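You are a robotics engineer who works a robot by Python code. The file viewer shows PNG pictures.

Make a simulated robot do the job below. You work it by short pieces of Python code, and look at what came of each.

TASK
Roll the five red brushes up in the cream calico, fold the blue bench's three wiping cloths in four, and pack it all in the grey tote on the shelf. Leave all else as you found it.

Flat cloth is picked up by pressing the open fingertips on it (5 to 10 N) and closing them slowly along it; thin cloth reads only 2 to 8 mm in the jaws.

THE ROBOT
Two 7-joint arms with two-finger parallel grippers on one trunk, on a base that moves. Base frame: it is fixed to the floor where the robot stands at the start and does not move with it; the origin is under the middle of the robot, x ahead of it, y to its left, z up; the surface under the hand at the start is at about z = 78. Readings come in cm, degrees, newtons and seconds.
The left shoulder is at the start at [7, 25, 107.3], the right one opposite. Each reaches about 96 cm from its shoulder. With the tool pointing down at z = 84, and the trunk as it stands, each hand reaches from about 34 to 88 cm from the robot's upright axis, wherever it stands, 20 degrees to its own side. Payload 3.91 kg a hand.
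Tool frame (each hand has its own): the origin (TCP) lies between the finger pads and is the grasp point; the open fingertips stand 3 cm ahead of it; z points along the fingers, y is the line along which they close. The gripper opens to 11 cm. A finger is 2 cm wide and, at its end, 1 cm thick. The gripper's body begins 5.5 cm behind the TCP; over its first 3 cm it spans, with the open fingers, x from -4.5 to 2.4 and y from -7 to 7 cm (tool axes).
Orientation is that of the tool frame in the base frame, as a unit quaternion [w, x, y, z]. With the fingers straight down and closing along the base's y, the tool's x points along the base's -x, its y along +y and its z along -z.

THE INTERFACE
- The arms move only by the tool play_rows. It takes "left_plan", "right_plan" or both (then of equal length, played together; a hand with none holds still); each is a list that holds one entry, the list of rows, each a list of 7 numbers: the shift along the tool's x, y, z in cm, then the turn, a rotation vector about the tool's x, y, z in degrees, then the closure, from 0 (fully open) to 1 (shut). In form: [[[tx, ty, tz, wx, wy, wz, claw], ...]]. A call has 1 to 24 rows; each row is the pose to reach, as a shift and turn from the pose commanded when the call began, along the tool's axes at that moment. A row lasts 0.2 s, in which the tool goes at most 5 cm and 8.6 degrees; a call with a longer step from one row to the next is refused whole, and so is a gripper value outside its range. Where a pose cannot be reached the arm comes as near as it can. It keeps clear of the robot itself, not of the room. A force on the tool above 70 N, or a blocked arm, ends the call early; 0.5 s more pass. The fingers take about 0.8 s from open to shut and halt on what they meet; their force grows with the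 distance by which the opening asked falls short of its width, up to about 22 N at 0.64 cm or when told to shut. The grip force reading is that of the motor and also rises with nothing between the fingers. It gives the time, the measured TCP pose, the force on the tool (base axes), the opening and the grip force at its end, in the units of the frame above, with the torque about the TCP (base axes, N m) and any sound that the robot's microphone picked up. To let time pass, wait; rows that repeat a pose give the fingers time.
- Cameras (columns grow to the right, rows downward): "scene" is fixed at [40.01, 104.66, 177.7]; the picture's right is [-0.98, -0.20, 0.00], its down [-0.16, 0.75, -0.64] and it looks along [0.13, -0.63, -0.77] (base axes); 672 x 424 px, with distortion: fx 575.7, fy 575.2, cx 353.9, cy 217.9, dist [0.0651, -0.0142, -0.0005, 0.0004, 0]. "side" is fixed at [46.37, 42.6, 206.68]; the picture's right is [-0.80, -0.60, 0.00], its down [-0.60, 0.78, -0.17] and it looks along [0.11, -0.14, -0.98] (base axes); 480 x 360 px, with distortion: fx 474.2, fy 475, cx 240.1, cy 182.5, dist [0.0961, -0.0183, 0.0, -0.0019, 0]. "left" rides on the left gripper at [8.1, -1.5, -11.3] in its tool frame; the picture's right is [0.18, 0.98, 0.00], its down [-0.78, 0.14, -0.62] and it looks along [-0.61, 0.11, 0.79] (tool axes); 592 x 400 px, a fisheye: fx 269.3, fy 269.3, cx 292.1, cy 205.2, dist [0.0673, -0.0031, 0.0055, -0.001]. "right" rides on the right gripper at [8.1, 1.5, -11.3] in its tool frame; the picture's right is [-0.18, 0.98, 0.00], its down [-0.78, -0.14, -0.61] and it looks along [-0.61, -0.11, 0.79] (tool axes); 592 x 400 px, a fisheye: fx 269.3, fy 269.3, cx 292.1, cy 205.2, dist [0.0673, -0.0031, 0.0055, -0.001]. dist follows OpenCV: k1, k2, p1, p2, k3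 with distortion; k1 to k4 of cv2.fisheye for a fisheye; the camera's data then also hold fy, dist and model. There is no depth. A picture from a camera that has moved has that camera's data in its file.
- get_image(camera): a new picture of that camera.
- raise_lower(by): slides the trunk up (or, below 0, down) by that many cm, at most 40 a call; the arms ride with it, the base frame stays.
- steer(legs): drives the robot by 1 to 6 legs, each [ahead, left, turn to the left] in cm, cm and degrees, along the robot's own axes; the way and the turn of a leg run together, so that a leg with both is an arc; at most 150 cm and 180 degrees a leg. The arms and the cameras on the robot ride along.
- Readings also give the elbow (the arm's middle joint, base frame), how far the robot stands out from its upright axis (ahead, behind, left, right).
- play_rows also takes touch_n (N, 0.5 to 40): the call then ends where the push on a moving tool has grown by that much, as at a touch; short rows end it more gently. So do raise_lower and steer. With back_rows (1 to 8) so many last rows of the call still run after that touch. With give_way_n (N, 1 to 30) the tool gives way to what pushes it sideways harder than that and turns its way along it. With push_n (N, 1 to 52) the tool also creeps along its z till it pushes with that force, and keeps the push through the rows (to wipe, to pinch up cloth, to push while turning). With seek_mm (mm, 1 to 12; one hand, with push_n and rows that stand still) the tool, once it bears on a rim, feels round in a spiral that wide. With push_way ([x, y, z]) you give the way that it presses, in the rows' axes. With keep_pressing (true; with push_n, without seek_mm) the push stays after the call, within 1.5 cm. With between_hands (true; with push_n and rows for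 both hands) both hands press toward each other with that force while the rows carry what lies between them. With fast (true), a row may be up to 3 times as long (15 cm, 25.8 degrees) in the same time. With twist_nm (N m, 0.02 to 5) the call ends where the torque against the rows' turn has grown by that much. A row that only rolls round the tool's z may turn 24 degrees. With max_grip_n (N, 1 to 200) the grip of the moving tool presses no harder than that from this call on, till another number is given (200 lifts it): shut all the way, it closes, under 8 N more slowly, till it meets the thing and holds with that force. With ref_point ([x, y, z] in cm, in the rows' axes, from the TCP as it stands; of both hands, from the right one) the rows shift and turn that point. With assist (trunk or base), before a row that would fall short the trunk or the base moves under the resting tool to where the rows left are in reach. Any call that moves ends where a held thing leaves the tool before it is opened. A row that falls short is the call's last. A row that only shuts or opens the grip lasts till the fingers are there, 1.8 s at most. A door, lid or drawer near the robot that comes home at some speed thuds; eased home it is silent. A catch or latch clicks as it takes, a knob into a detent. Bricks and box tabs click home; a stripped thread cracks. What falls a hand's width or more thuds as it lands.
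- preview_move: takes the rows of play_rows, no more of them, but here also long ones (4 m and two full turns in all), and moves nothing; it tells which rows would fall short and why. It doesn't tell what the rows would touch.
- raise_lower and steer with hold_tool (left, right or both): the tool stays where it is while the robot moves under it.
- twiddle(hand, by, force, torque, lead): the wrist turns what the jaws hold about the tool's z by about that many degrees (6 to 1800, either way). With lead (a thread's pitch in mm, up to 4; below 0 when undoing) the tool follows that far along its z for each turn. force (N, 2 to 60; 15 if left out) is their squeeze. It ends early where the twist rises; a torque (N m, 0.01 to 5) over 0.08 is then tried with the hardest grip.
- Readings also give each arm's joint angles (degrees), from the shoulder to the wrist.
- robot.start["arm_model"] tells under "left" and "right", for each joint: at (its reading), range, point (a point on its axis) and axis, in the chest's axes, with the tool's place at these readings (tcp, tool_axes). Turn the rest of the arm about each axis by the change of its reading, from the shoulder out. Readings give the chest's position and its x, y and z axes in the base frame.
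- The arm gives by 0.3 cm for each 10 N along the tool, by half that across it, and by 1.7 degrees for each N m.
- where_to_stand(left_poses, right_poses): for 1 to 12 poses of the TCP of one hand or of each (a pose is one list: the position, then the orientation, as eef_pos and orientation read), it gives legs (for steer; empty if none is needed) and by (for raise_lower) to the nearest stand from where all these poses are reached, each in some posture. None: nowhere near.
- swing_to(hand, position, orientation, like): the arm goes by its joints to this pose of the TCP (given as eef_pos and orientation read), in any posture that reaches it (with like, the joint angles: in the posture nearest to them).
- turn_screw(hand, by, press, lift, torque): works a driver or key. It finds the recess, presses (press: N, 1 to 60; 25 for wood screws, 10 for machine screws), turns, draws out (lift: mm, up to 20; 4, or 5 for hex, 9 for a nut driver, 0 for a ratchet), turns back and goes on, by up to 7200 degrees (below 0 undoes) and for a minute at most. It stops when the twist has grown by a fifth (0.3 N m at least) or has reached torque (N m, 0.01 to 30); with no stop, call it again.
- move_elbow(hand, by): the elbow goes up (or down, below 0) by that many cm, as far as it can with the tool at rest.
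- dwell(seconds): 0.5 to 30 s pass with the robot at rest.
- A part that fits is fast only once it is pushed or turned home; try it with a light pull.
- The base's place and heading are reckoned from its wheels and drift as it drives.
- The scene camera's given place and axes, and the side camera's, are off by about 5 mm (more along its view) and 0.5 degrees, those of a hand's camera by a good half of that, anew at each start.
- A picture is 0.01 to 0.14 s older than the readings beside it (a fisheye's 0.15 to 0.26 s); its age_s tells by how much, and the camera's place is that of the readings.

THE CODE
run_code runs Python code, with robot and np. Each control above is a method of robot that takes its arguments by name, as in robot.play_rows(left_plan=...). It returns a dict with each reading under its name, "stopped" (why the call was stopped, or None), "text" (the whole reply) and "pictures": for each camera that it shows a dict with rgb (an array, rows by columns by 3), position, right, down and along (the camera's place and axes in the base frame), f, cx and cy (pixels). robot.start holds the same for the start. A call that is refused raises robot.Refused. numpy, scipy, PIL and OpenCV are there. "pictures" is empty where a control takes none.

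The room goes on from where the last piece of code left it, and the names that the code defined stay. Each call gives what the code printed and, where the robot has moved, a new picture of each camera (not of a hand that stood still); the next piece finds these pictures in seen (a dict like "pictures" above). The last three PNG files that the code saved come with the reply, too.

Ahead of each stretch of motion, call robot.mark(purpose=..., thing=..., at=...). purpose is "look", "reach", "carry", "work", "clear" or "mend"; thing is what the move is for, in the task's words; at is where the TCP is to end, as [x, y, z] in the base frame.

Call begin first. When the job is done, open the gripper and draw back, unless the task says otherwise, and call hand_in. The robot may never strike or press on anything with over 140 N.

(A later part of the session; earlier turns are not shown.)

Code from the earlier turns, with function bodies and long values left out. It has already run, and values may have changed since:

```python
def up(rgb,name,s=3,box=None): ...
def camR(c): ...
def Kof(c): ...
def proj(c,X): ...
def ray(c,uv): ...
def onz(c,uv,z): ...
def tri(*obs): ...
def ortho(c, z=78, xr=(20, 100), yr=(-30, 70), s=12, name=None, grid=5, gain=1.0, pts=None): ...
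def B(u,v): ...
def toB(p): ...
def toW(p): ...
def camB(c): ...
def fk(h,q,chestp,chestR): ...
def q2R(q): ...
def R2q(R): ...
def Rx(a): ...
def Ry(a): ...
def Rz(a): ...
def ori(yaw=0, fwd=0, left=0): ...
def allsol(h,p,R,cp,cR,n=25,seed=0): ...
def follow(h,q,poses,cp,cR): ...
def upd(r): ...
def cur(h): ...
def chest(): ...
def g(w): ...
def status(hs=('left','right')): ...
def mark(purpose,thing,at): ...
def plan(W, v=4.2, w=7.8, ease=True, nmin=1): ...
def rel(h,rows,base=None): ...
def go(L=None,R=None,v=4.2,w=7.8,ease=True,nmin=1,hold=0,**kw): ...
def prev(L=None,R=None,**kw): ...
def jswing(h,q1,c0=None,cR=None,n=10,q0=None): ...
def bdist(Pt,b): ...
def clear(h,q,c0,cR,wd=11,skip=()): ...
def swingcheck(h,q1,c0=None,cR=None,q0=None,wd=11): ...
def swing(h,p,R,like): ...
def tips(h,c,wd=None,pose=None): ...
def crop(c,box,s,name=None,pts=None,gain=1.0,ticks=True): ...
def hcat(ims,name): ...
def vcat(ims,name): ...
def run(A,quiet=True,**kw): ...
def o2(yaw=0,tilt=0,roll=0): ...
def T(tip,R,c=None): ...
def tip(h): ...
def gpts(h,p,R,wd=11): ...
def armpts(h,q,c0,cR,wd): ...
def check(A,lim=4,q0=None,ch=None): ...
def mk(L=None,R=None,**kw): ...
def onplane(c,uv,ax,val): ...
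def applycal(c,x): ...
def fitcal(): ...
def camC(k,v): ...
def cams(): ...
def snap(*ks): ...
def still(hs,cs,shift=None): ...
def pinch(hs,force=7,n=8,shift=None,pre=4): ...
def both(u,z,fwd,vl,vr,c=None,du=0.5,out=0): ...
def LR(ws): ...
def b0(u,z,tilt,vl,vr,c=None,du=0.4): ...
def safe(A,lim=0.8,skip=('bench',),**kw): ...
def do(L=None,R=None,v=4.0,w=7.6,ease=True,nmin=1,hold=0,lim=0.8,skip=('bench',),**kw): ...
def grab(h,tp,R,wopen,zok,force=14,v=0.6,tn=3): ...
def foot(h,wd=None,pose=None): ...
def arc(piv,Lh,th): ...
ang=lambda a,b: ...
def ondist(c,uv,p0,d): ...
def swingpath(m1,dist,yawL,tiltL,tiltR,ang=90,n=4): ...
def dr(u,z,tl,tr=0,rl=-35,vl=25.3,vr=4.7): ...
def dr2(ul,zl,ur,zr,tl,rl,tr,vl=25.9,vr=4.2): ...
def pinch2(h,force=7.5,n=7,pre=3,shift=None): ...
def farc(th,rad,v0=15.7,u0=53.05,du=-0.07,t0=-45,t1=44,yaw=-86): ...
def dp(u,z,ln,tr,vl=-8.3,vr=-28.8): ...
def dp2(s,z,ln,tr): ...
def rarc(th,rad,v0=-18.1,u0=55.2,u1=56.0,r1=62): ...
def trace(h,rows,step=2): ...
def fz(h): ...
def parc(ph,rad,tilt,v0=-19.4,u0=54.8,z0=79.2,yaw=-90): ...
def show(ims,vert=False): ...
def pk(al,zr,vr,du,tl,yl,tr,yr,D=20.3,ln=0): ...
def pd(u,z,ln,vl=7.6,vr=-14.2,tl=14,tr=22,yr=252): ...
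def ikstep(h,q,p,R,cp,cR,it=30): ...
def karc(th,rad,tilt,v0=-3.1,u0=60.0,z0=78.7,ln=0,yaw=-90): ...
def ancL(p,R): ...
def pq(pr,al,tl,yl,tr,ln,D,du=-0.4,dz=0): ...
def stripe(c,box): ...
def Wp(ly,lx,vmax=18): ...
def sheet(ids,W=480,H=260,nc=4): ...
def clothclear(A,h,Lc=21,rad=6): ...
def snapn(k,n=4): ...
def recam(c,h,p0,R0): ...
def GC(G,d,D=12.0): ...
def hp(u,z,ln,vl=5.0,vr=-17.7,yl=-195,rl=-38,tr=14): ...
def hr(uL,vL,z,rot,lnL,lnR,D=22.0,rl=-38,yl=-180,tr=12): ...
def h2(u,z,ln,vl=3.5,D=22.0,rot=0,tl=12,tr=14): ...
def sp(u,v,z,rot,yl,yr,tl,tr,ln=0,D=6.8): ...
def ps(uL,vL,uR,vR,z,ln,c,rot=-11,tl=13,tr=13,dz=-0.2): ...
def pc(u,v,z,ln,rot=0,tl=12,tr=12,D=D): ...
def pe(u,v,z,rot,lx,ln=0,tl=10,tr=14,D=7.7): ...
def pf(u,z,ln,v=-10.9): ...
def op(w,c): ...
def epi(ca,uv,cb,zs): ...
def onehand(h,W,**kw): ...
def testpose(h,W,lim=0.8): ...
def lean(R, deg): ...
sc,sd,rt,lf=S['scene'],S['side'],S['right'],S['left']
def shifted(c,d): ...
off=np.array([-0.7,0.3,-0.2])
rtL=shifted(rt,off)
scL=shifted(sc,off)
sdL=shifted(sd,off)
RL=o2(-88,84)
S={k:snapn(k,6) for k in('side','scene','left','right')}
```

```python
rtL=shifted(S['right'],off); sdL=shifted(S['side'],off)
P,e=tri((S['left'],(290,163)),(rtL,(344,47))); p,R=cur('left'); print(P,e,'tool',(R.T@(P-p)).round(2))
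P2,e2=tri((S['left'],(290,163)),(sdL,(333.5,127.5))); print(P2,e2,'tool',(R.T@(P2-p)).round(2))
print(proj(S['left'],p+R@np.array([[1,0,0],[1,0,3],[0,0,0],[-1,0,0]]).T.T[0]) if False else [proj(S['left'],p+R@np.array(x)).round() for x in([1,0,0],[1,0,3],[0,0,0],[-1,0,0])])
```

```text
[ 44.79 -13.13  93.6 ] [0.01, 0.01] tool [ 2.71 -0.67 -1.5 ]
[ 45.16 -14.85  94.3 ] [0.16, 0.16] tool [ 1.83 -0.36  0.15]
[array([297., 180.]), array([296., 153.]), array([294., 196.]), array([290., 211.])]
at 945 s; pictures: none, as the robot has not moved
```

```python
r=do([T((45.5,-17.8,95.3),RL,g(2.2)),T((45.5,-17.8,95.3),RL,1.0)],None,v=1.0,hold=2,max_grip_n=200); status(['left'])
S={k:snapn(k,4) for k in('side','scene','left','right')}
show([crop(S['left'],(200,60,400,250),4,None,None,1.6),crop(S['right'],(260,0,420,130),5.5,None,None,1.2)])
```

```text
OK rows 5 arm-arm 16.7 {} [] [] {'left': [31, 30, -77, 102, 133, -18, -98]}
left p [ 45.34 -14.82  95.69] z [ 0.03 -0.99 -0.11] x [-0.    0.11 -0.99] w 0.19 gf 21.7 F [-0.3  0.4  0. ] q [ 32  30 -77 102 133 -18 -97] elb [ 31.  38. 104.]
t 946.5 stopped None chest [  5.2  -5.3 134.5]
p171.png
at 947 s; pictures: scene, left, side, p171.png
```

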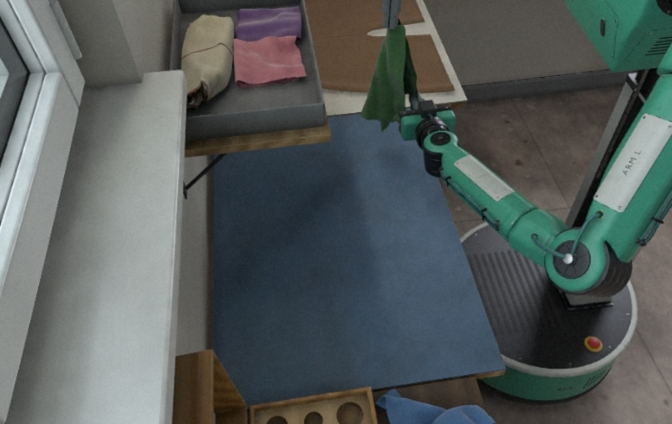

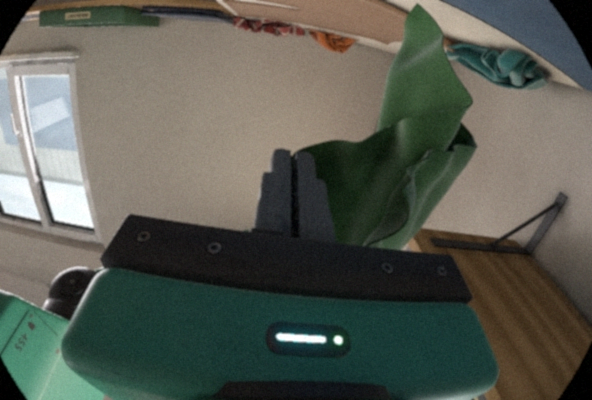

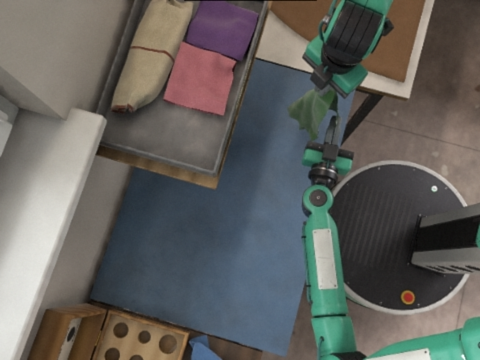

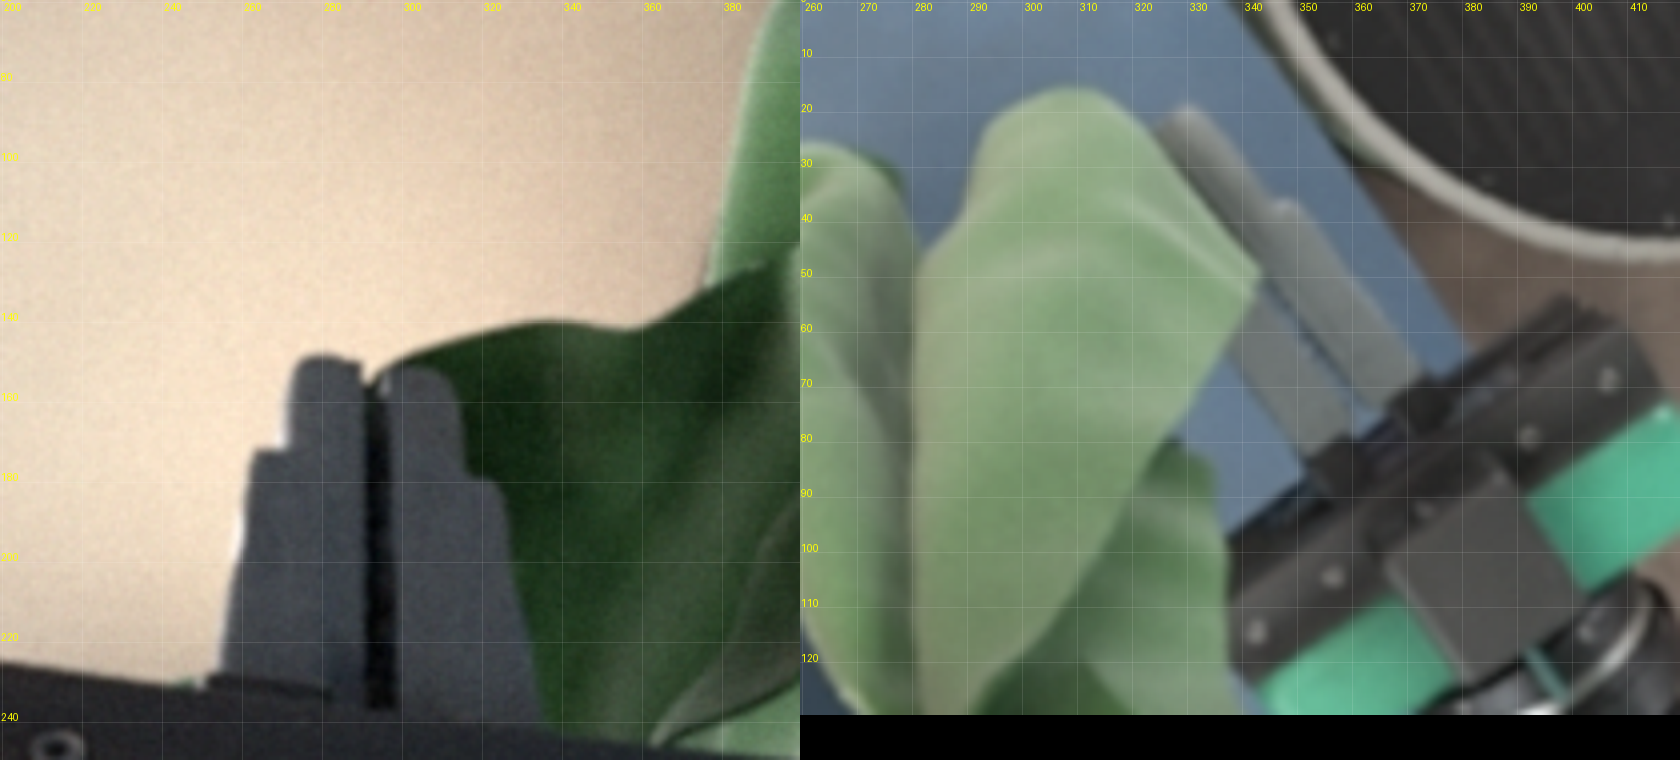

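```python
print(np.round(robot.start['arm_model']['right']['range']), np.round(robot.start['arm_model']['left']['range']))
offL=np.array([-0.7,0.3,-0.2])
def gs(pr,dirv,D,Rl,Rr):
    dirv=np.array(dirv,float); dirv/=np.linalg.norm(dirv)
    H=np.array(pr,float)+D*dirv+offL            # where the edge leaves the left pads
    return (H+Rl[:,0],Rl,1.0),T(pr,Rr,1.0)
p,R=cur('left'); H0=p-R[:,0]-offL; d0=H0-tip('right'); print(H0,d0,np.linalg.norm(d0))
ws=[gs((52,-16,113.5),(-5.5,6,-16),18.3,o2(-89,66),o2(25,3)),
    gs((51,-19,111.5),(-3.5,12.5,-12),18.0,o2(-90,46),Rx(4)@o2(-15,0)),
    gs((50,-22.5,109.5),(-1.5,17,-5.5),18.0,o2(-90,27),Rx(8)@o2(-52,0)),
    gs((49,-25,108),(0,18,1),18.3,o2(-90,12),Rx(10)@o2(-82,0))]
WL,WR=LR(ws); A=mk(WL,WR,v=3.6,w=8); safe(A); trace('right',A['right'],4); trace('left',A['left'],4)
```

```text
[[ -66.  170.]
 [ -23.  147.]
 [-147.  147.]
 [   2.  144.]
 [-164.  164.]
 [-115.  115.]
 [-172.  172.]] [[ -66.  170.]
 [ -23.  147.]
 [-147.  147.]
 [   2.  144.]
 [-164.  164.]
 [-115.  115.]
 [-172.  172.]]
[ 46.05 -15.23  96.88] [ -6.8   -0.24 -18.04] 19.277046332841742
NOT OK rows 19 arm-arm 8.7 {} [('left', 'ik', 12, 1.7, [112, 12, -147, 120, 164, 5, -72]), ('left', 'ik', 13, 3.2, [117, 8, -147, 120, 164, 3, -67])] [('left', 'ik', 14, 4.2, [121, 4, -147, 121, 164, 0, -62])] {'left': [124, 6, -138, 119, 110, -27, -2], 'right': [83, 57, -90, 128, 86, -78, 152]}
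0 tip [ 52.7 -15.  114.8] elb [ 44.9 -52.9 135.5] wr [ 51.7 -16.5 136.7] [ 92  37 -88 119  90 -88  26] 0.01
4 tip [ 52.  -16.  113.5] elb [ 44.8 -53.1 135.3] wr [ 51.  -16.5 135.4] [ 91  37 -90 121  89 -89  59] 0.02
8 tip [ 51.2 -18.3 111.9] elb [ 42.9 -55.7 134. ] wr [ 51.1 -19.6 133.9] [ 89  42 -90 122  89 -87  88] 0.0
12 tip [ 50.4 -21.3 110.2] elb [ 39.6 -59.2 132.7] wr [ 50.5 -23.8 132.1] [ 86  48 -90 125  88 -83 115] 0.0
16 tip [ 49.4 -24.1 108.6] elb [ 36.1 -62.2 131.7] wr [ 49.5 -27.6 130.3] [ 84  55 -90 127  87 -79 142] 0.02
18 tip [ 49. -25. 108.] elb [ 34.9 -63.  131.4] wr [ 49.  -28.8 129.7] [ 83  57 -90 128  86 -78 152] 0.01
0 tip [ 45.5 -17.   95.3] elb [ 32.1  38.8 105.9] wr [44.8  4.8 98.4] [ 34  32 -80 103 132 -16 -95] 0.0
4 tip [ 45.7 -11.8  94.9] elb [ 41.9  41.5 119.9] wr [ 45.4   8.2 103.9] [  65   36 -111  111  128   -2  -74] 0.01
8 tip [46.5 -8.  95.8] elb [ 48.6  35.4 135.7] wr [ 46.5   8.8 110. ] [  94   26 -139  117  139    7  -65] 0.0
12 tip [47.5 -6.1 98.8] elb [ 49.   26.4 148. ] wr [ 47.6   5.5 117.5] [ 112   12 -147  120  164    5  -72] 1.72
16 tip [ 48.1  -5.7 103.6] elb [ 46.5  22.7 154.6] wr [ 48.1   1.1 124.5] [ 122    7 -143  120  103  -17    1] 0.01
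18 tip [ 48.3  -6.1 105.7] elb [ 45.9  22.1 155.6] wr [ 48.3  -1.5 127.2] [ 124    6 -138  119  110  -27   -2] 0.0
at 947 s; pictures: none, as the robot has not moved
```

```python
for y1,y2,y3 in[(-100,-104,-100),(-108,-112,-104),(-95,-98,-95)]:
    ws=[gs((52,-14,113.5),(-5.5,6,-16),18.3,o2(y1,66),o2(25,3)),
        gs((51,-15.5,111.5),(-3.5,12.5,-12),18.0,o2(y2,46),Rx(4)@o2(-15,0)),
        gs((50,-18,109.5),(-1.5,17,-5.5),18.0,o2(y3,27),Rx(8)@o2(-52,0)),
        gs((49,-20,108),(0,18,1),18.3,o2(-90,12),Rx(10)@o2(-82,0))]
    WL,WR=LR(ws); A=mk(WL,WR,v=3.6,w=8); safe(A); trace('left',A['left'],4)
    pv=robot.preview_move(left_plan=[rel('left',A['left'],None)],right_plan=[rel('right',A['right'],None)]); print(pv['text'][:400])
```

```text
OK rows 19 arm-arm 8.7 {} [] [] {'left': [112, 25, -126, 123, 93, -45, 1], 'right': [82, 49, -90, 127, 85, -79, 159]}
0 tip [ 45.4 -16.7  95.3] elb [ 32.1  38.9 106. ] wr [45.2  5.1 98.4] [ 35  32 -80 103 132 -18 -95] 0.0
4 tip [45.3 -9.8 94.9] elb [ 38.6  43.3 116.6] wr [ 48.8  10.  103.9] [ 56  39 -97 107 126 -24 -80] 0.0
8 tip [46.1 -4.8 95.8] elb [ 42.6  44.  126.5] wr [ 50.   11.6 110. ] [  77   40 -114  113  112  -24  -59] 0.0
12 tip [47.3 -1.7 98.8] elb [ 45.3  41.5 136.4] wr [ 49.8  10.2 117.1] [  95   36 -126  119   96  -28  -31] 0.0
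16 tip [ 48.1  -0.9 103.6] elb [ 46.6  37.  144.4] wr [ 48.7   5.8 124.5] [ 108   28 -127  123   91  -40   -6] 0.0
18 tip [ 48.3  -1.1 105.7] elb [ 46.8  34.7 147.2] wr [ 48.3   3.5 127.2] [ 112   25 -126  123   93  -45    1] 0.02
every row is in reach
OK rows 19 arm-arm 8.7 {} [] [] {'left': [102, 30, -115, 123, 88, -56, 1], 'right': [82, 49, -90, 127, 85, -79, 159]}
0 tip [ 45.4 -16.7  95.3] elb [ 32.3  38.8 106.1] wr [45.5  5.1 98.4] [ 35  32 -79 102 133 -20 -96] 0.0
4 tip [45.  -9.7 94.9] elb [ 38.7  42.3 115.5] wr [ 51.2   9.4 103.9] [ 55  38 -93 103 127 -35 -84] 0.0
8 tip [45.9 -4.7 95.8] elb [ 41.6  43.9 123.4] wr [ 52.  11. 110.] [  70   41 -105  109  114  -37  -67] 0.0
12 tip [47.2 -1.7 98.8] elb [ 43.9  43.4 131.4] wr [ 50.9  10.  117.1] [  86   39 -114  117   97  -39  -39] 0.0
16 tip [ 48.1  -0.9 103.6] elb [ 46.1  40.  138.5] wr [ 48.9   5.8 124.5] [  98   34 -116  122   87  -51   -8] 0.0
18 tip [ 48.3  -1.1 105.7] elb [ 46.9  37.9 141. ] wr [ 48.3   3.5 127.2] [ 102   30 -115  123   88  -56    1] 0.0
every row is in reach
OK rows 19 arm-arm 8.7 {} [] [] {'left': [125, 12, -143, 123, 107, -26, -5], 'right': [82, 49, -90, 127, 85, -79, 159]}
0 tip [ 45.4 -16.7  95.3] elb [ 32.1  39.  106. ] wr [45.   5.1 98.4] [ 34  32 -80 103 132 -18 -95] 0.0
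4 tip [45.5 -9.8 94.9] elb [ 39.   43.6 117.6] wr [ 47.3  10.2 103.9] [  58   40 -102  110  125  -16  -77] 0.0
8 tip [46.3 -4.8 95.8] elb [ 44.6  42.4 130.7] wr [ 48.5  11.9 110. ] [  85   37 -126  115  115  -12  -55] 0.0
12 tip [47.4 -1.8 98.8] elb [ 47.7  33.3 146.2] wr [ 48.7  10.4 117.1] [ 110   22 -147  120  106   -5  -27] 0.01
16 tip [ 48.1  -0.9 103.6] elb [ 45.9  28.1 154. ] wr [ 48.4   5.8 124.5] [ 122   14 -145  123  103  -19   -7] 0.0
18 tip [ 48.3  -1.1 105.7] elb [ 44.9  26.3 156.2] wr [ 48.3   3.5 127.2] [ 125   12 -143  123  107  -26   -5] 0.0
every row is in reach
at 947 s; pictures: scene, side
```

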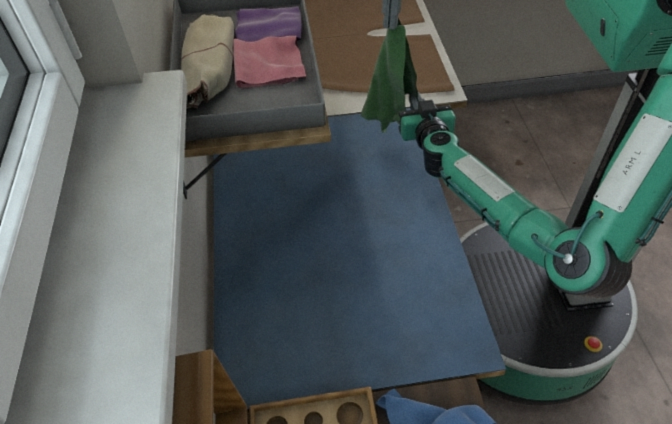

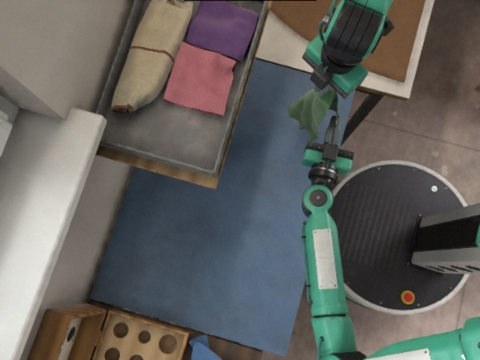

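```python
y1,y2,y3=(-104,-108,-102)
ws=[gs((52,-14,113.5),(-5.5,6,-16),18.3,o2(y1,66),o2(25,3)),
    gs((51,-15.5,111.5),(-3.5,12.5,-12),18.0,o2(y2,46),Rx(4)@o2(-15,0)),
    gs((50,-18,109.5),(-1.5,17,-5.5),18.0,o2(y3,27),Rx(8)@o2(-52,0)),
    gs((49,-20,108),(0,18,1),18.3,o2(-90,12),Rx(10)@o2(-80,0))]
WL,WR=LR(ws)
mark('mend','green wiping cloth, spread it by two corners',(48.3,-0.5,108.6))
r=do(WL,WR,v=3.6,w=8); robot.dwell(seconds=0.6); status(['left','right'])
S={k:snapn(k,6) for k in('side','scene','left','right')}
show([crop(S['left'],(170,20,420,250),3.3,None,None,1.4),crop(S['right'],(170,0,420,250),3.1,None,None,1.3),crop(S['scene'],(370,20,480,190),4.5,None,None,1.6)])
```

```text
OK rows 19 arm-arm 8.6 {} [] [] {'left': [106, 28, -120, 123, 90, -52, 1], 'right': [82, 49, -90, 127, 85, -79, 157]}
left p [ 48.24  -0.44 108.65] z [ 0.   -0.2  -0.98] x [-0.    0.98 -0.2 ] w 0.19 gf 22.3 F [0.3 0.1 0.4] q [ 110   26 -124  124   91  -48    2] elb [ 47.  36. 146.]
right p [ 48.96 -20.57 110.93] z [ 0.    0.17 -0.99] x [-0.17  0.97  0.17] w 0.21 gf 22.2 F [-0.3 -0.2  0.9] q [ 82  50 -89 128  84 -79 158] elb [ 39. -60. 131.]
t 951.2 stopped None chest [  5.2  -5.3 134.5]
p172.png
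at 954 s; pictures: scene, right, left, side
```

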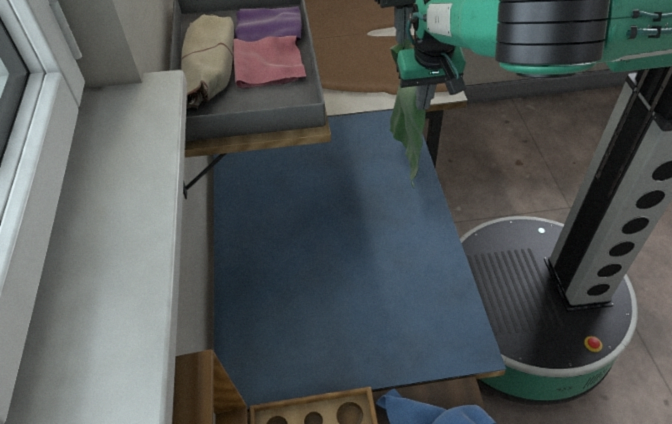

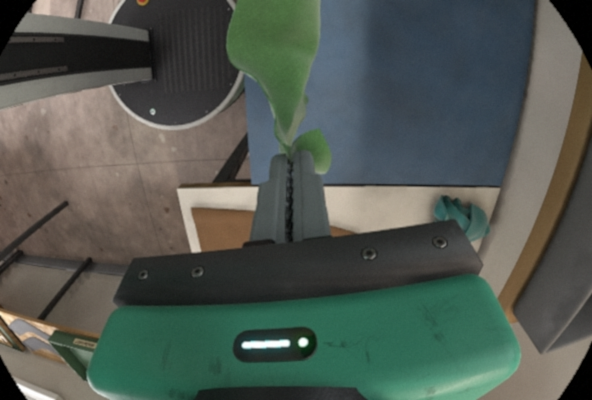

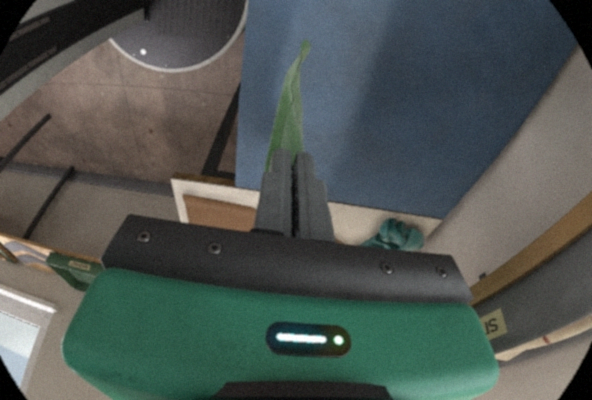

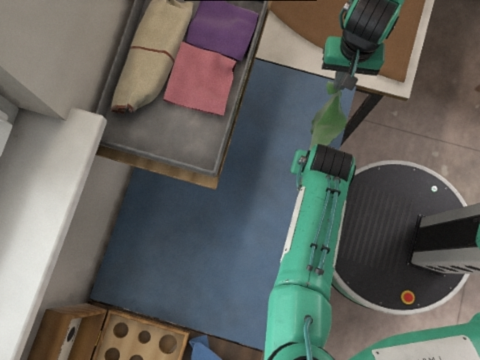

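```python
S={k:snapn(k,8) for k in('side','scene','left','right')}
show([crop(S['right'],(200,0,380,200),4,None,None,1.3),crop(S['scene'],(375,20,455,190),5,None,None,1.6),crop(S['side'],(295,65,365,165),8,None,None,1.6)])
print(tip('left'),tip('right'))
```

```text
p173.png
[ 48.25  -1.05 105.71] [ 48.96 -20.06 107.97]
at 954 s; pictures: p173.png
```

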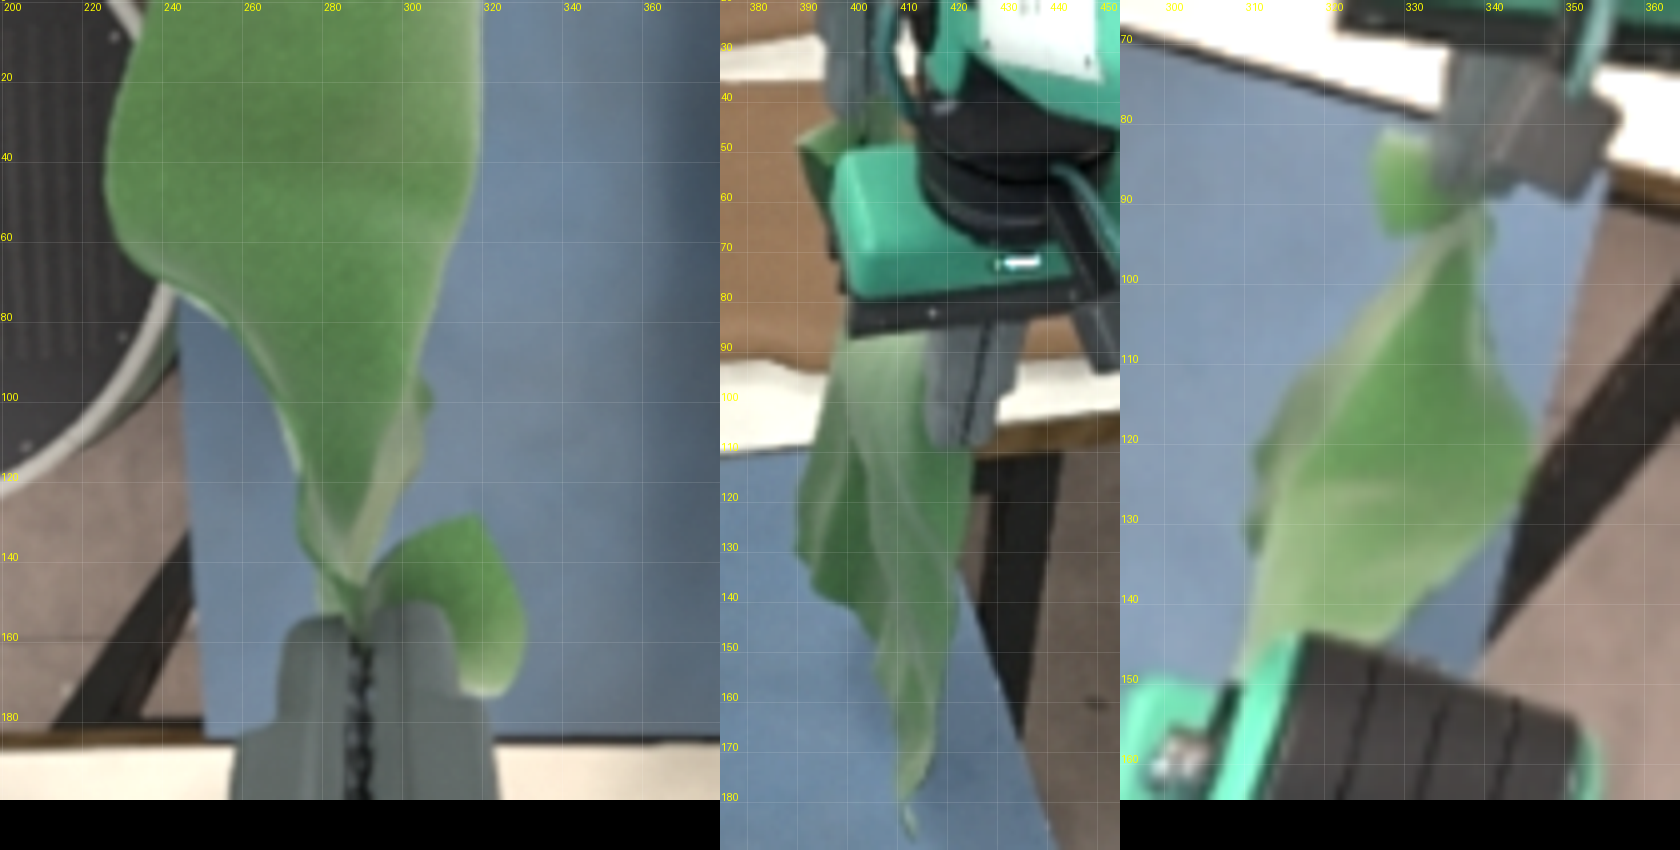

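```python
mark('mend','green wiping cloth, draw its edge straight',(49,-23.5,111))
r=do(None,[T((49,-23.6,107.8),Rx(10)@o2(-80,0),1.0)],v=0.4,ease=False,touch_n=1.5); status(['left','right']); print(tip('right'))
S={k:snapn(k,6) for k in('side','scene','left','right')}
show([crop(S['right'],(200,0,380,200),4,None,None,1.3),crop(S['scene'],(375,20,455,190),5,None,None,1.6),crop(S['side'],(295,55,365,165),7.5,None,None,1.6)])
```

```text
OK rows 9 arm-arm 8.8 {} [] [] {'right': [82, 55, -89, 128, 85, -79, 152]}
left p [ 48.25  -0.49 108.58] z [ 0.   -0.21 -0.98] x [-0.    0.98 -0.21] w 0.19 gf 22.3 F [ 0.2 -0.3  0.5] q [ 110   26 -124  123   91  -48    2] elb [ 47.  36. 146.]
right p [ 49.02 -24.   110.77] z [ 0.    0.17 -0.99] x [-0.17  0.97  0.17] w 0.21 gf 21.6 F [-0.3  0.   0.8] q [ 81  55 -89 128  85 -79 153] elb [ 36. -62. 131.]
t 957.3 stopped None chest [  5.2  -5.3 134.5]
[ 49.02 -23.49 107.81]
p174.png
at 957 s; pictures: scene, right, side, p174.png
```

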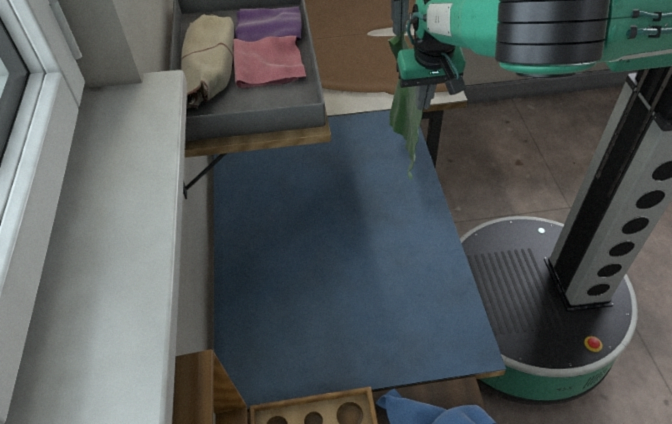

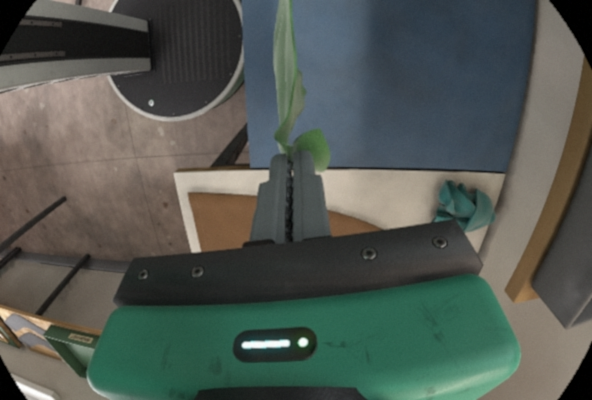

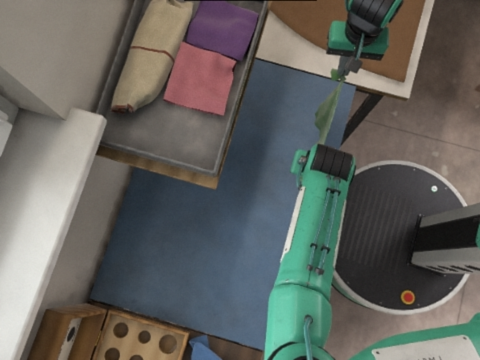

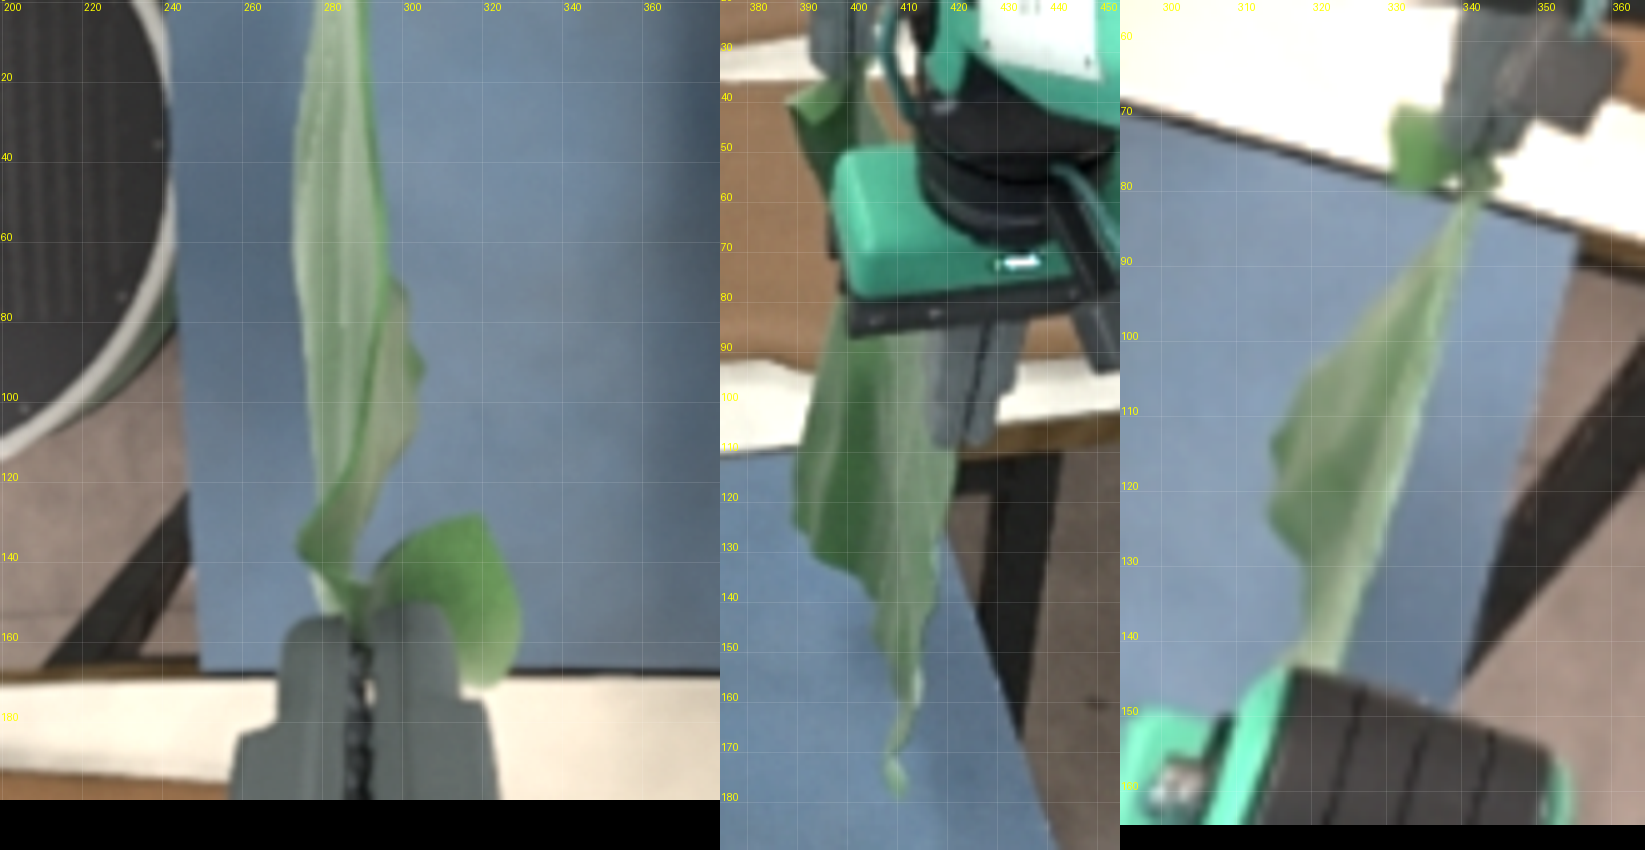

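```python
S={k:snapn(k,14) for k in('side','scene','left','right')}
sc,sd,rt,lf=S['scene'],S['side'],S['right'],S['left']; tp=tip('right')
for uv in [(388,124),(392,130),(403,136),(410,180),(407,171),(387,40),(396,68)]:
    print(uv)
    for z in(104,96,92,88,84,80): 
        P=onz(sc,uv,z); print('  ',P.round(1),'side',proj(sd,P).round(),'right',proj(rt,P).round(),'left',proj(lf,P+offL).round(),np.linalg.norm(P-tp).round(1))
show([crop(sc,(378,28,432,186),5.6,None,None,2.0),crop(sd,(305,60,355,150),9.5,None,None,1.7),crop(lf,(250,20,340,190),5,None,None,1.5)])
```

```text
(388, 124)
   [ 55.5   0.9 104. ] side [282. 170.] right [ 384. -165.] left [399. 140.] 25.5
   [53.6 -8.3 96. ] side [297. 143.] right [341. -26.] left [327. 160.] 19.8
   [ 52.6 -12.8  92. ] side [304. 131.] right [325.  26.] left [309. 166.] 19.4
   [ 51.6 -17.4  88. ] side [310. 120.] right [313.  68.] left [296. 169.] 20.9
   [ 50.7 -22.   84. ] side [316. 110.] right [304. 101.] left [286. 172.] 23.9
   [ 49.7 -26.6  80. ] side [321. 101.] right [296. 127.] left [278. 175.] 28.0
(392, 130)
   [ 55.1   2.7 104. ] side [281. 178.] right [ 377. -184.] left [405. 116.] 27.2
   [53.1 -6.2 96. ] side [297. 152.] right [335. -46.] left [328. 145.] 21.3
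   [ 52.1 -10.7  92. ] side [303. 140.] right [320.   7.] left [308. 152.] 20.5
   [ 51.1 -15.2  88. ] side [309. 129.] right [309.  50.] left [295. 158.] 21.6
   [ 50.1 -19.7  84. ] side [315. 119.] right [300.  85.] left [285. 162.] 24.1
   [ 49.1 -24.2  80. ] side [321. 109.] right [293. 112.] left [277. 165.] 27.8
(403, 136)
   [ 53.3   4.7 104. ] side [286. 189.] right [ 351. -205.] left [392.  79.] 28.8
   [51.1 -4.  96. ] side [302. 163.] right [314. -69.] left [314. 123.] 22.8
   [50.  -8.4 92. ] side [309. 151.] right [301. -14.] left [296. 134.] 21.9
   [ 49.  -12.8  88. ] side [315. 140.] right [291.  31.] left [283. 142.] 22.5
   [ 47.9 -17.2  84. ] side [321. 130.] right [283.  67.] left [273. 148.] 24.7
   [ 46.8 -21.5  80. ] side [326. 120.] right [278.  95.] left [266. 152.] 28.0
(410, 180)
   [ 54.3  16.2 104. ] side [267. 238.] right [-10000. -10000.] left [ 493. -127.] 40.2
   [52.2  8.7 96. ] side [282. 212.] right [ 324. -173.] left [368. -14.] 34.4
   [51.2  5.  92. ] side [289. 200.] right [ 311. -122.] left [336.  19.] 32.6
   [50.2  1.2 88. ] side [295. 190.] right [301. -78.] left [314.  43.] 31.7
   [49.1 -2.5 84. ] side [301. 180.] right [292. -38.] left [299.  61.] 31.7
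   [48.1 -6.3 80. ] side [307. 171.] right [285.  -4.] left [287.  74.] 32.7
(407, 171)
   [ 54.4  13.9 104. ] side [270. 228.] right [-10000. -10000.] left [478. -82.] 38.0
   [52.3  6.2 96. ] side [285. 202.] right [ 325. -154.] left [359.  18.] 32.1
   [51.3  2.3 92. ] side [292. 190.] right [ 312. -103.] left [330.  47.] 30.4
   [50.3 -1.6 88. ] side [298. 179.] right [302. -57.] left [310.  67.] 29.6
   [49.2 -5.4 84. ] side [304. 170.] right [293. -18.] left [295.  81.] 29.9
   [48.2 -9.3 80. ] side [309. 160.] right [286.  15.] left [285.  92.] 31.2
(387, 40)
   [ 50.8 -27.1 104. ] side [336.  61.] right [314. 194.] left [274. 295.] 5.5
   [ 48.3 -39.3  96. ] side [352.  33.] right [287. 253.] left [257. 277.] 19.7
   [ 47.1 -45.4  92. ] side [359.  20.] right [280. 268.] left [251. 272.] 27.1
   [ 45.9 -51.5  88. ] side [366.   9.] right [275. 279.] left [247. 267.] 34.4
   [ 44.6 -57.6  84. ] side [372.  -2.] right [271. 287.] left [244. 263.] 41.8
   [ 43.4 -63.7  80. ] side [378. -12.] right [268. 293.] left [241. 260.] 49.2
(396, 68)
   [ 50.7 -16.5 104. ] side [324. 104.] right [317.  52.] left [285. 261.] 8.1
   [ 48.2 -27.6  96. ] side [340.  76.] right [285. 166.] left [261. 247.] 12.5
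   [ 47.  -33.1  92. ] side [347.  64.] right [277. 196.] left [254. 243.] 18.6
   [ 45.8 -38.7  88. ] side [353.  52.] right [271. 217.] left [249. 240.] 25.2
   [ 44.5 -44.2  84. ] side [359.  42.] right [267. 233.] left [245. 237.] 31.9
   [ 43.3 -49.7  80. ] side [365.  32.] right [264. 244.] left [242. 235.] 38.7
p175.png
at 957 s; pictures: p175.png
```

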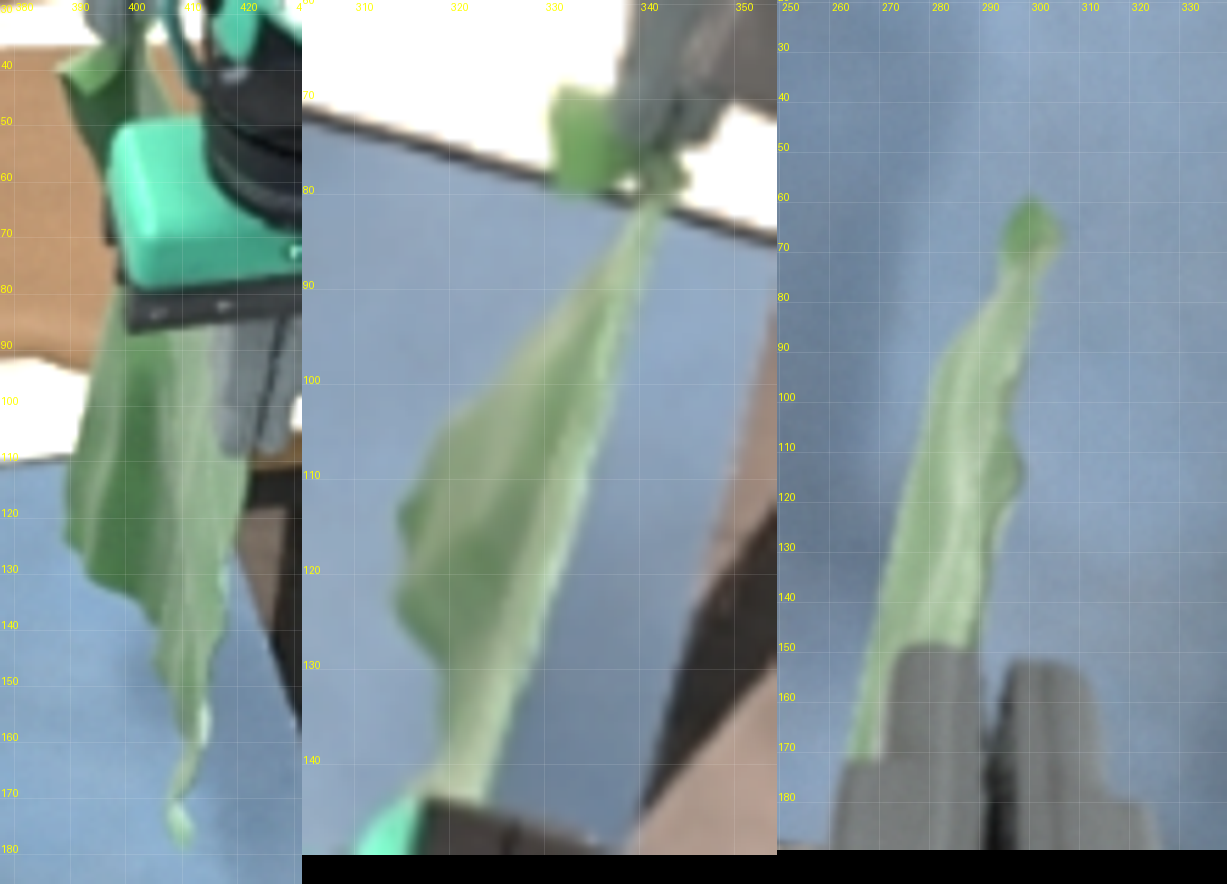

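```python
def gp(u,z,ln,vl=-1.0,D=22.0,c=1.0,du=0,tl=12,tr=12,yr=-80):
    G_=Ry(-ln)
    return T((u-0.7+du,vl,z-0.4),G_@o2(-90,tl),c),T((u,vl-D,z),G_@Rx(tr)@o2(yr,0),c)
ws=[gp(42,105.5,4,0),gp(38.3,99,6,0.5),gp(38.6,92,4,1),gp(43,86.5,-4,1),gp(50,84.5,-10,1),gp(56,86,-8,1),gp(59,88.5,0,1)]
WL,WR=LR(ws); A=mk(WL,WR,v=2.6,w=6); ok=safe(A); trace('right',A['right'],3); trace('left',A['left'],3)
```

```text
OK rows 20 arm-arm 11.9 {('left', 'shelf'): (2.9, 19, 30), ('right', 'shelf'): (2.1, 18, 30)} [] [] {'left': [93, 19, -135, 96, 93, -34, -17], 'right': [67, 41, -96, 98, 75, -62, 139]}
0 tip [ 47.5 -23.2 107.7] elb [ 35.9 -62.3 130.5] wr [ 47.2 -27.1 129.3] [ 81  55 -89 130  84 -79 155] 0.0
3 tip [ 41.3 -21.9 104.9] elb [ 34.4 -63.1 128.4] wr [ 39.7 -26.5 126.4] [ 75  57 -92 141  71 -75 165] 0.0
6 tip [ 38.3 -21.4  98.1] elb [ 33.4 -62.7 124. ] wr [ 36.2 -26.  119.6] [ 65  56 -97 142  54 -73 169] 0.0
9 tip [ 38.9 -21.   90.9] elb [ 33.5 -61.4 120.9] wr [ 37.9 -25.6 112.4] [  59   53 -101  133   50  -66  166] 0.0
12 tip [ 44.1 -21.   86. ] elb [ 36.1 -59.  120. ] wr [ 46.  -25.6 107.4] [  60   48 -100  117   65  -62  153] 0.0
15 tip [ 51.2 -21.   84.6] elb [ 39.1 -56.  119.9] wr [ 54.8 -25.6 105.8] [ 63  42 -98 101  78 -63 140] 0.0
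18 tip [ 58.2 -21.   87.6] elb [ 40.6 -55.2 121.5] wr [ 59.1 -25.6 109.1] [ 66  41 -96  97  77 -62 138] 0.0
19 tip [ 59.  -21.   88.5] elb [ 40.6 -55.4 122. ] wr [ 59.  -25.6 110. ] [ 67  41 -96  98  75 -62 139] 0.0
0 tip [ 46.8  -0.9 105.6] elb [ 46.8  35.6 146. ] wr [ 46.5   3.7 127.2] [ 110   26 -124  126   88  -48    5] 0.0
3 tip [ 40.6   0.1 104.8] elb [ 47.1  35.1 145.8] wr [ 39.    4.7 126.2] [ 109   26 -126  137   72  -49   24] 0.0
6 tip [37.6  0.6 97.7] elb [ 49.1  33.8 138.3] wr [ 35.4   5.1 119.2] [  98   23 -130  138   52  -53   36] 0.0
9 tip [38.2  1.  90.5] elb [ 49.3  33.8 132.7] wr [ 37.2   5.6 112. ] [  89   23 -134  129   47  -48   32] 0.0
12 tip [43.4  1.  85.6] elb [ 50.   31.7 132.9] wr [ 45.3   5.6 107. ] [  90   20 -138  114   68  -34   12] 0.0
15 tip [50.5  1.  84.2] elb [ 50.2  30.9 132.2] wr [ 54.1   5.6 105.4] [  89   19 -136   99   97  -34  -18] 0.0
18 tip [57.5  1.  87.2] elb [ 50.3  30.9 134.5] wr [ 58.4   5.6 108.7] [  92   19 -135   95   96  -35  -20] 0.0
19 tip [58.3  1.  88.1] elb [ 50.3  30.8 135.5] wr [ 58.3   5.6 109.6] [  93   19 -135   96   93  -34  -17] 0.0
at 957 s; pictures: none, as the robot has not moved
```

```python
ws=[gp(42.5,104.5,2,0,yr=-75),gp(38.6,98,2,0.5,yr=-70),gp(38.8,91.5,1,1,yr=-70),gp(43,86.5,-4,1,yr=-74),gp(50,84.5,-10,1),gp(55.5,86,-8,1),gp(58,88,-2,1)]
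WL,WR=LR(ws)
mark('mend','green wiping cloth, lay half of it flat',(57.3,1.6,90.5))
r=do(WL,WR,v=2.5,w=6); status(['left','right'])
S={k:snapn(k,6) for k in('side','scene','left','right')}
show([ortho(S['scene'],78.4,(38,66),(-28,8),22,None,2,1.6),ortho(S['side'],78.4,(38,66),(-28,8),22,None,2,1.4)])
```

```text
OK rows 19 arm-arm 11.9 {('right', 'shelf'): (2.5, 18, 30)} [] [] {'left': [92, 20, -134, 96, 94, -36, -18], 'right': [67, 41, -97, 98, 77, -62, 139]}
left p [57.41  1.6  90.59] z [-0.04 -0.21 -0.98] x [-0.01  0.98 -0.21] w 0.19 gf 21.8 F [ 0.2 -0.1  0.1] q [  84   26 -120   97   85  -47  -18] elb [ 48.  35. 129.]
right p [ 58.1  -21.54  90.96] z [-0.04  0.21 -0.98] x [-0.16  0.96  0.22] w 0.19 gf 21.7 F [-0.4 -0.6  0.6] q [ 67  41 -97  99  78 -62 139] elb [ 40. -55. 122.]
t 961.6 stopped None chest [  5.2  -5.3 134.5]
p176.png
at 962 s; pictures: scene, right, left, side, p176.png
```

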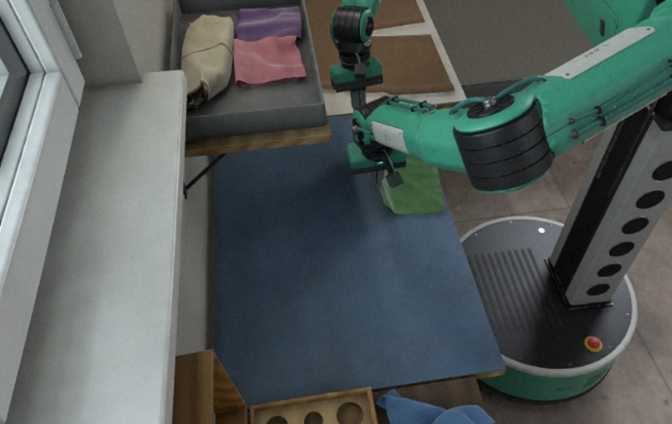

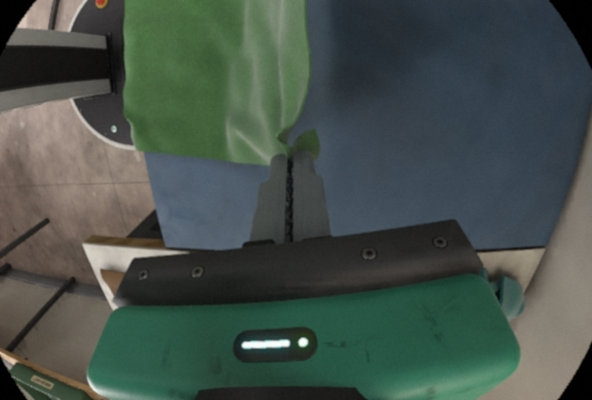

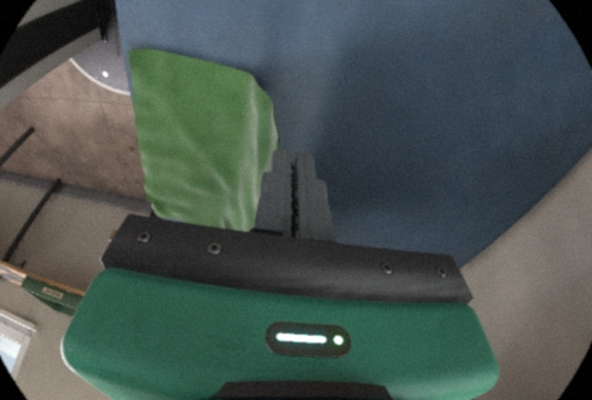

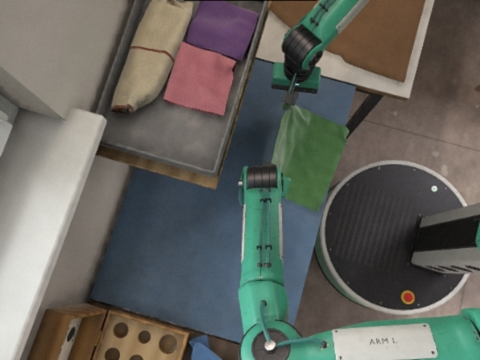

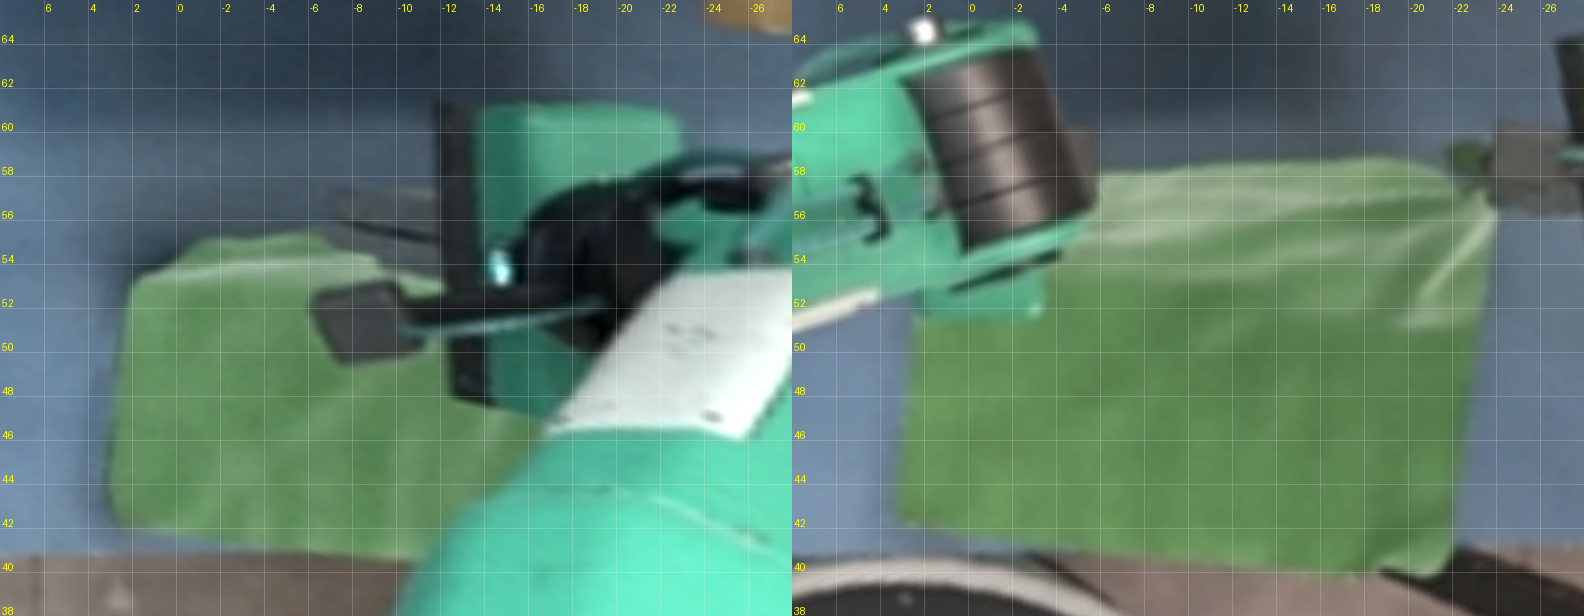

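```python
cL=onz(S['left'],(130,49),78.1); print('left corner (left frame)',cL)
cR=onz(S['right'],(131,147),78.3); print('right corner',cR)
def fa(th,lnL,lnR,yr,rL=9.0,rR=10.9,zl=78.9,zr=79.2,vl=1.2,vr=-20.7,c=1.0):
    thL,thR=np.radians(th)
    M=Rz(-5)
    return (T((53.7+rL*np.cos(thL),vl,zl+rL*np.sin(thL)),M@Ry(-lnL)@o2(-90,12),c),
            T((51.9+rR*np.cos(thR),vr,zr+rR*np.sin(thR)),Ry(-lnR)@Rx(12)@o2(yr,0),c))
for lnL,lnR,yr in[(35,25,-65),(40,20,-60),(30,15,-70)]:
    ws=[fa((88,84),8,6,-78),fa((118,116),lnL*.55,lnR*.5,-72),fa((146,146),lnL*.85,lnR*.85,yr-2,vr=-20.5),fa((172,174),lnL,lnR,yr,vr=-20.3)]
    WL,WR=LR(ws); A=mk(WL,WR,v=2.2,w=6); safe(A)
```

```text
left corner (left frame) [41.5   3.53 78.1 ]
right corner [ 40.05 -21.35  78.3 ]
OK rows 12 arm-arm 12.0 {} [] [] {'left': [60, 30, -126, 116, -3, -65, 29], 'right': [44, 48, -106, 123, 5, -60, 164]}
OK rows 12 arm-arm 12.0 {} [] [] {'left': [58, 30, -127, 116, -10, -68, 30], 'right': [48, 48, -108, 122, 13, -59, 158]}
OK rows 12 arm-arm 12.0 {} [] [] {'left': [62, 30, -126, 116, 4, -62, 27], 'right': [48, 48, -105, 121, 22, -58, 162]}
at 962 s; pictures: none, as the robot has not moved
```

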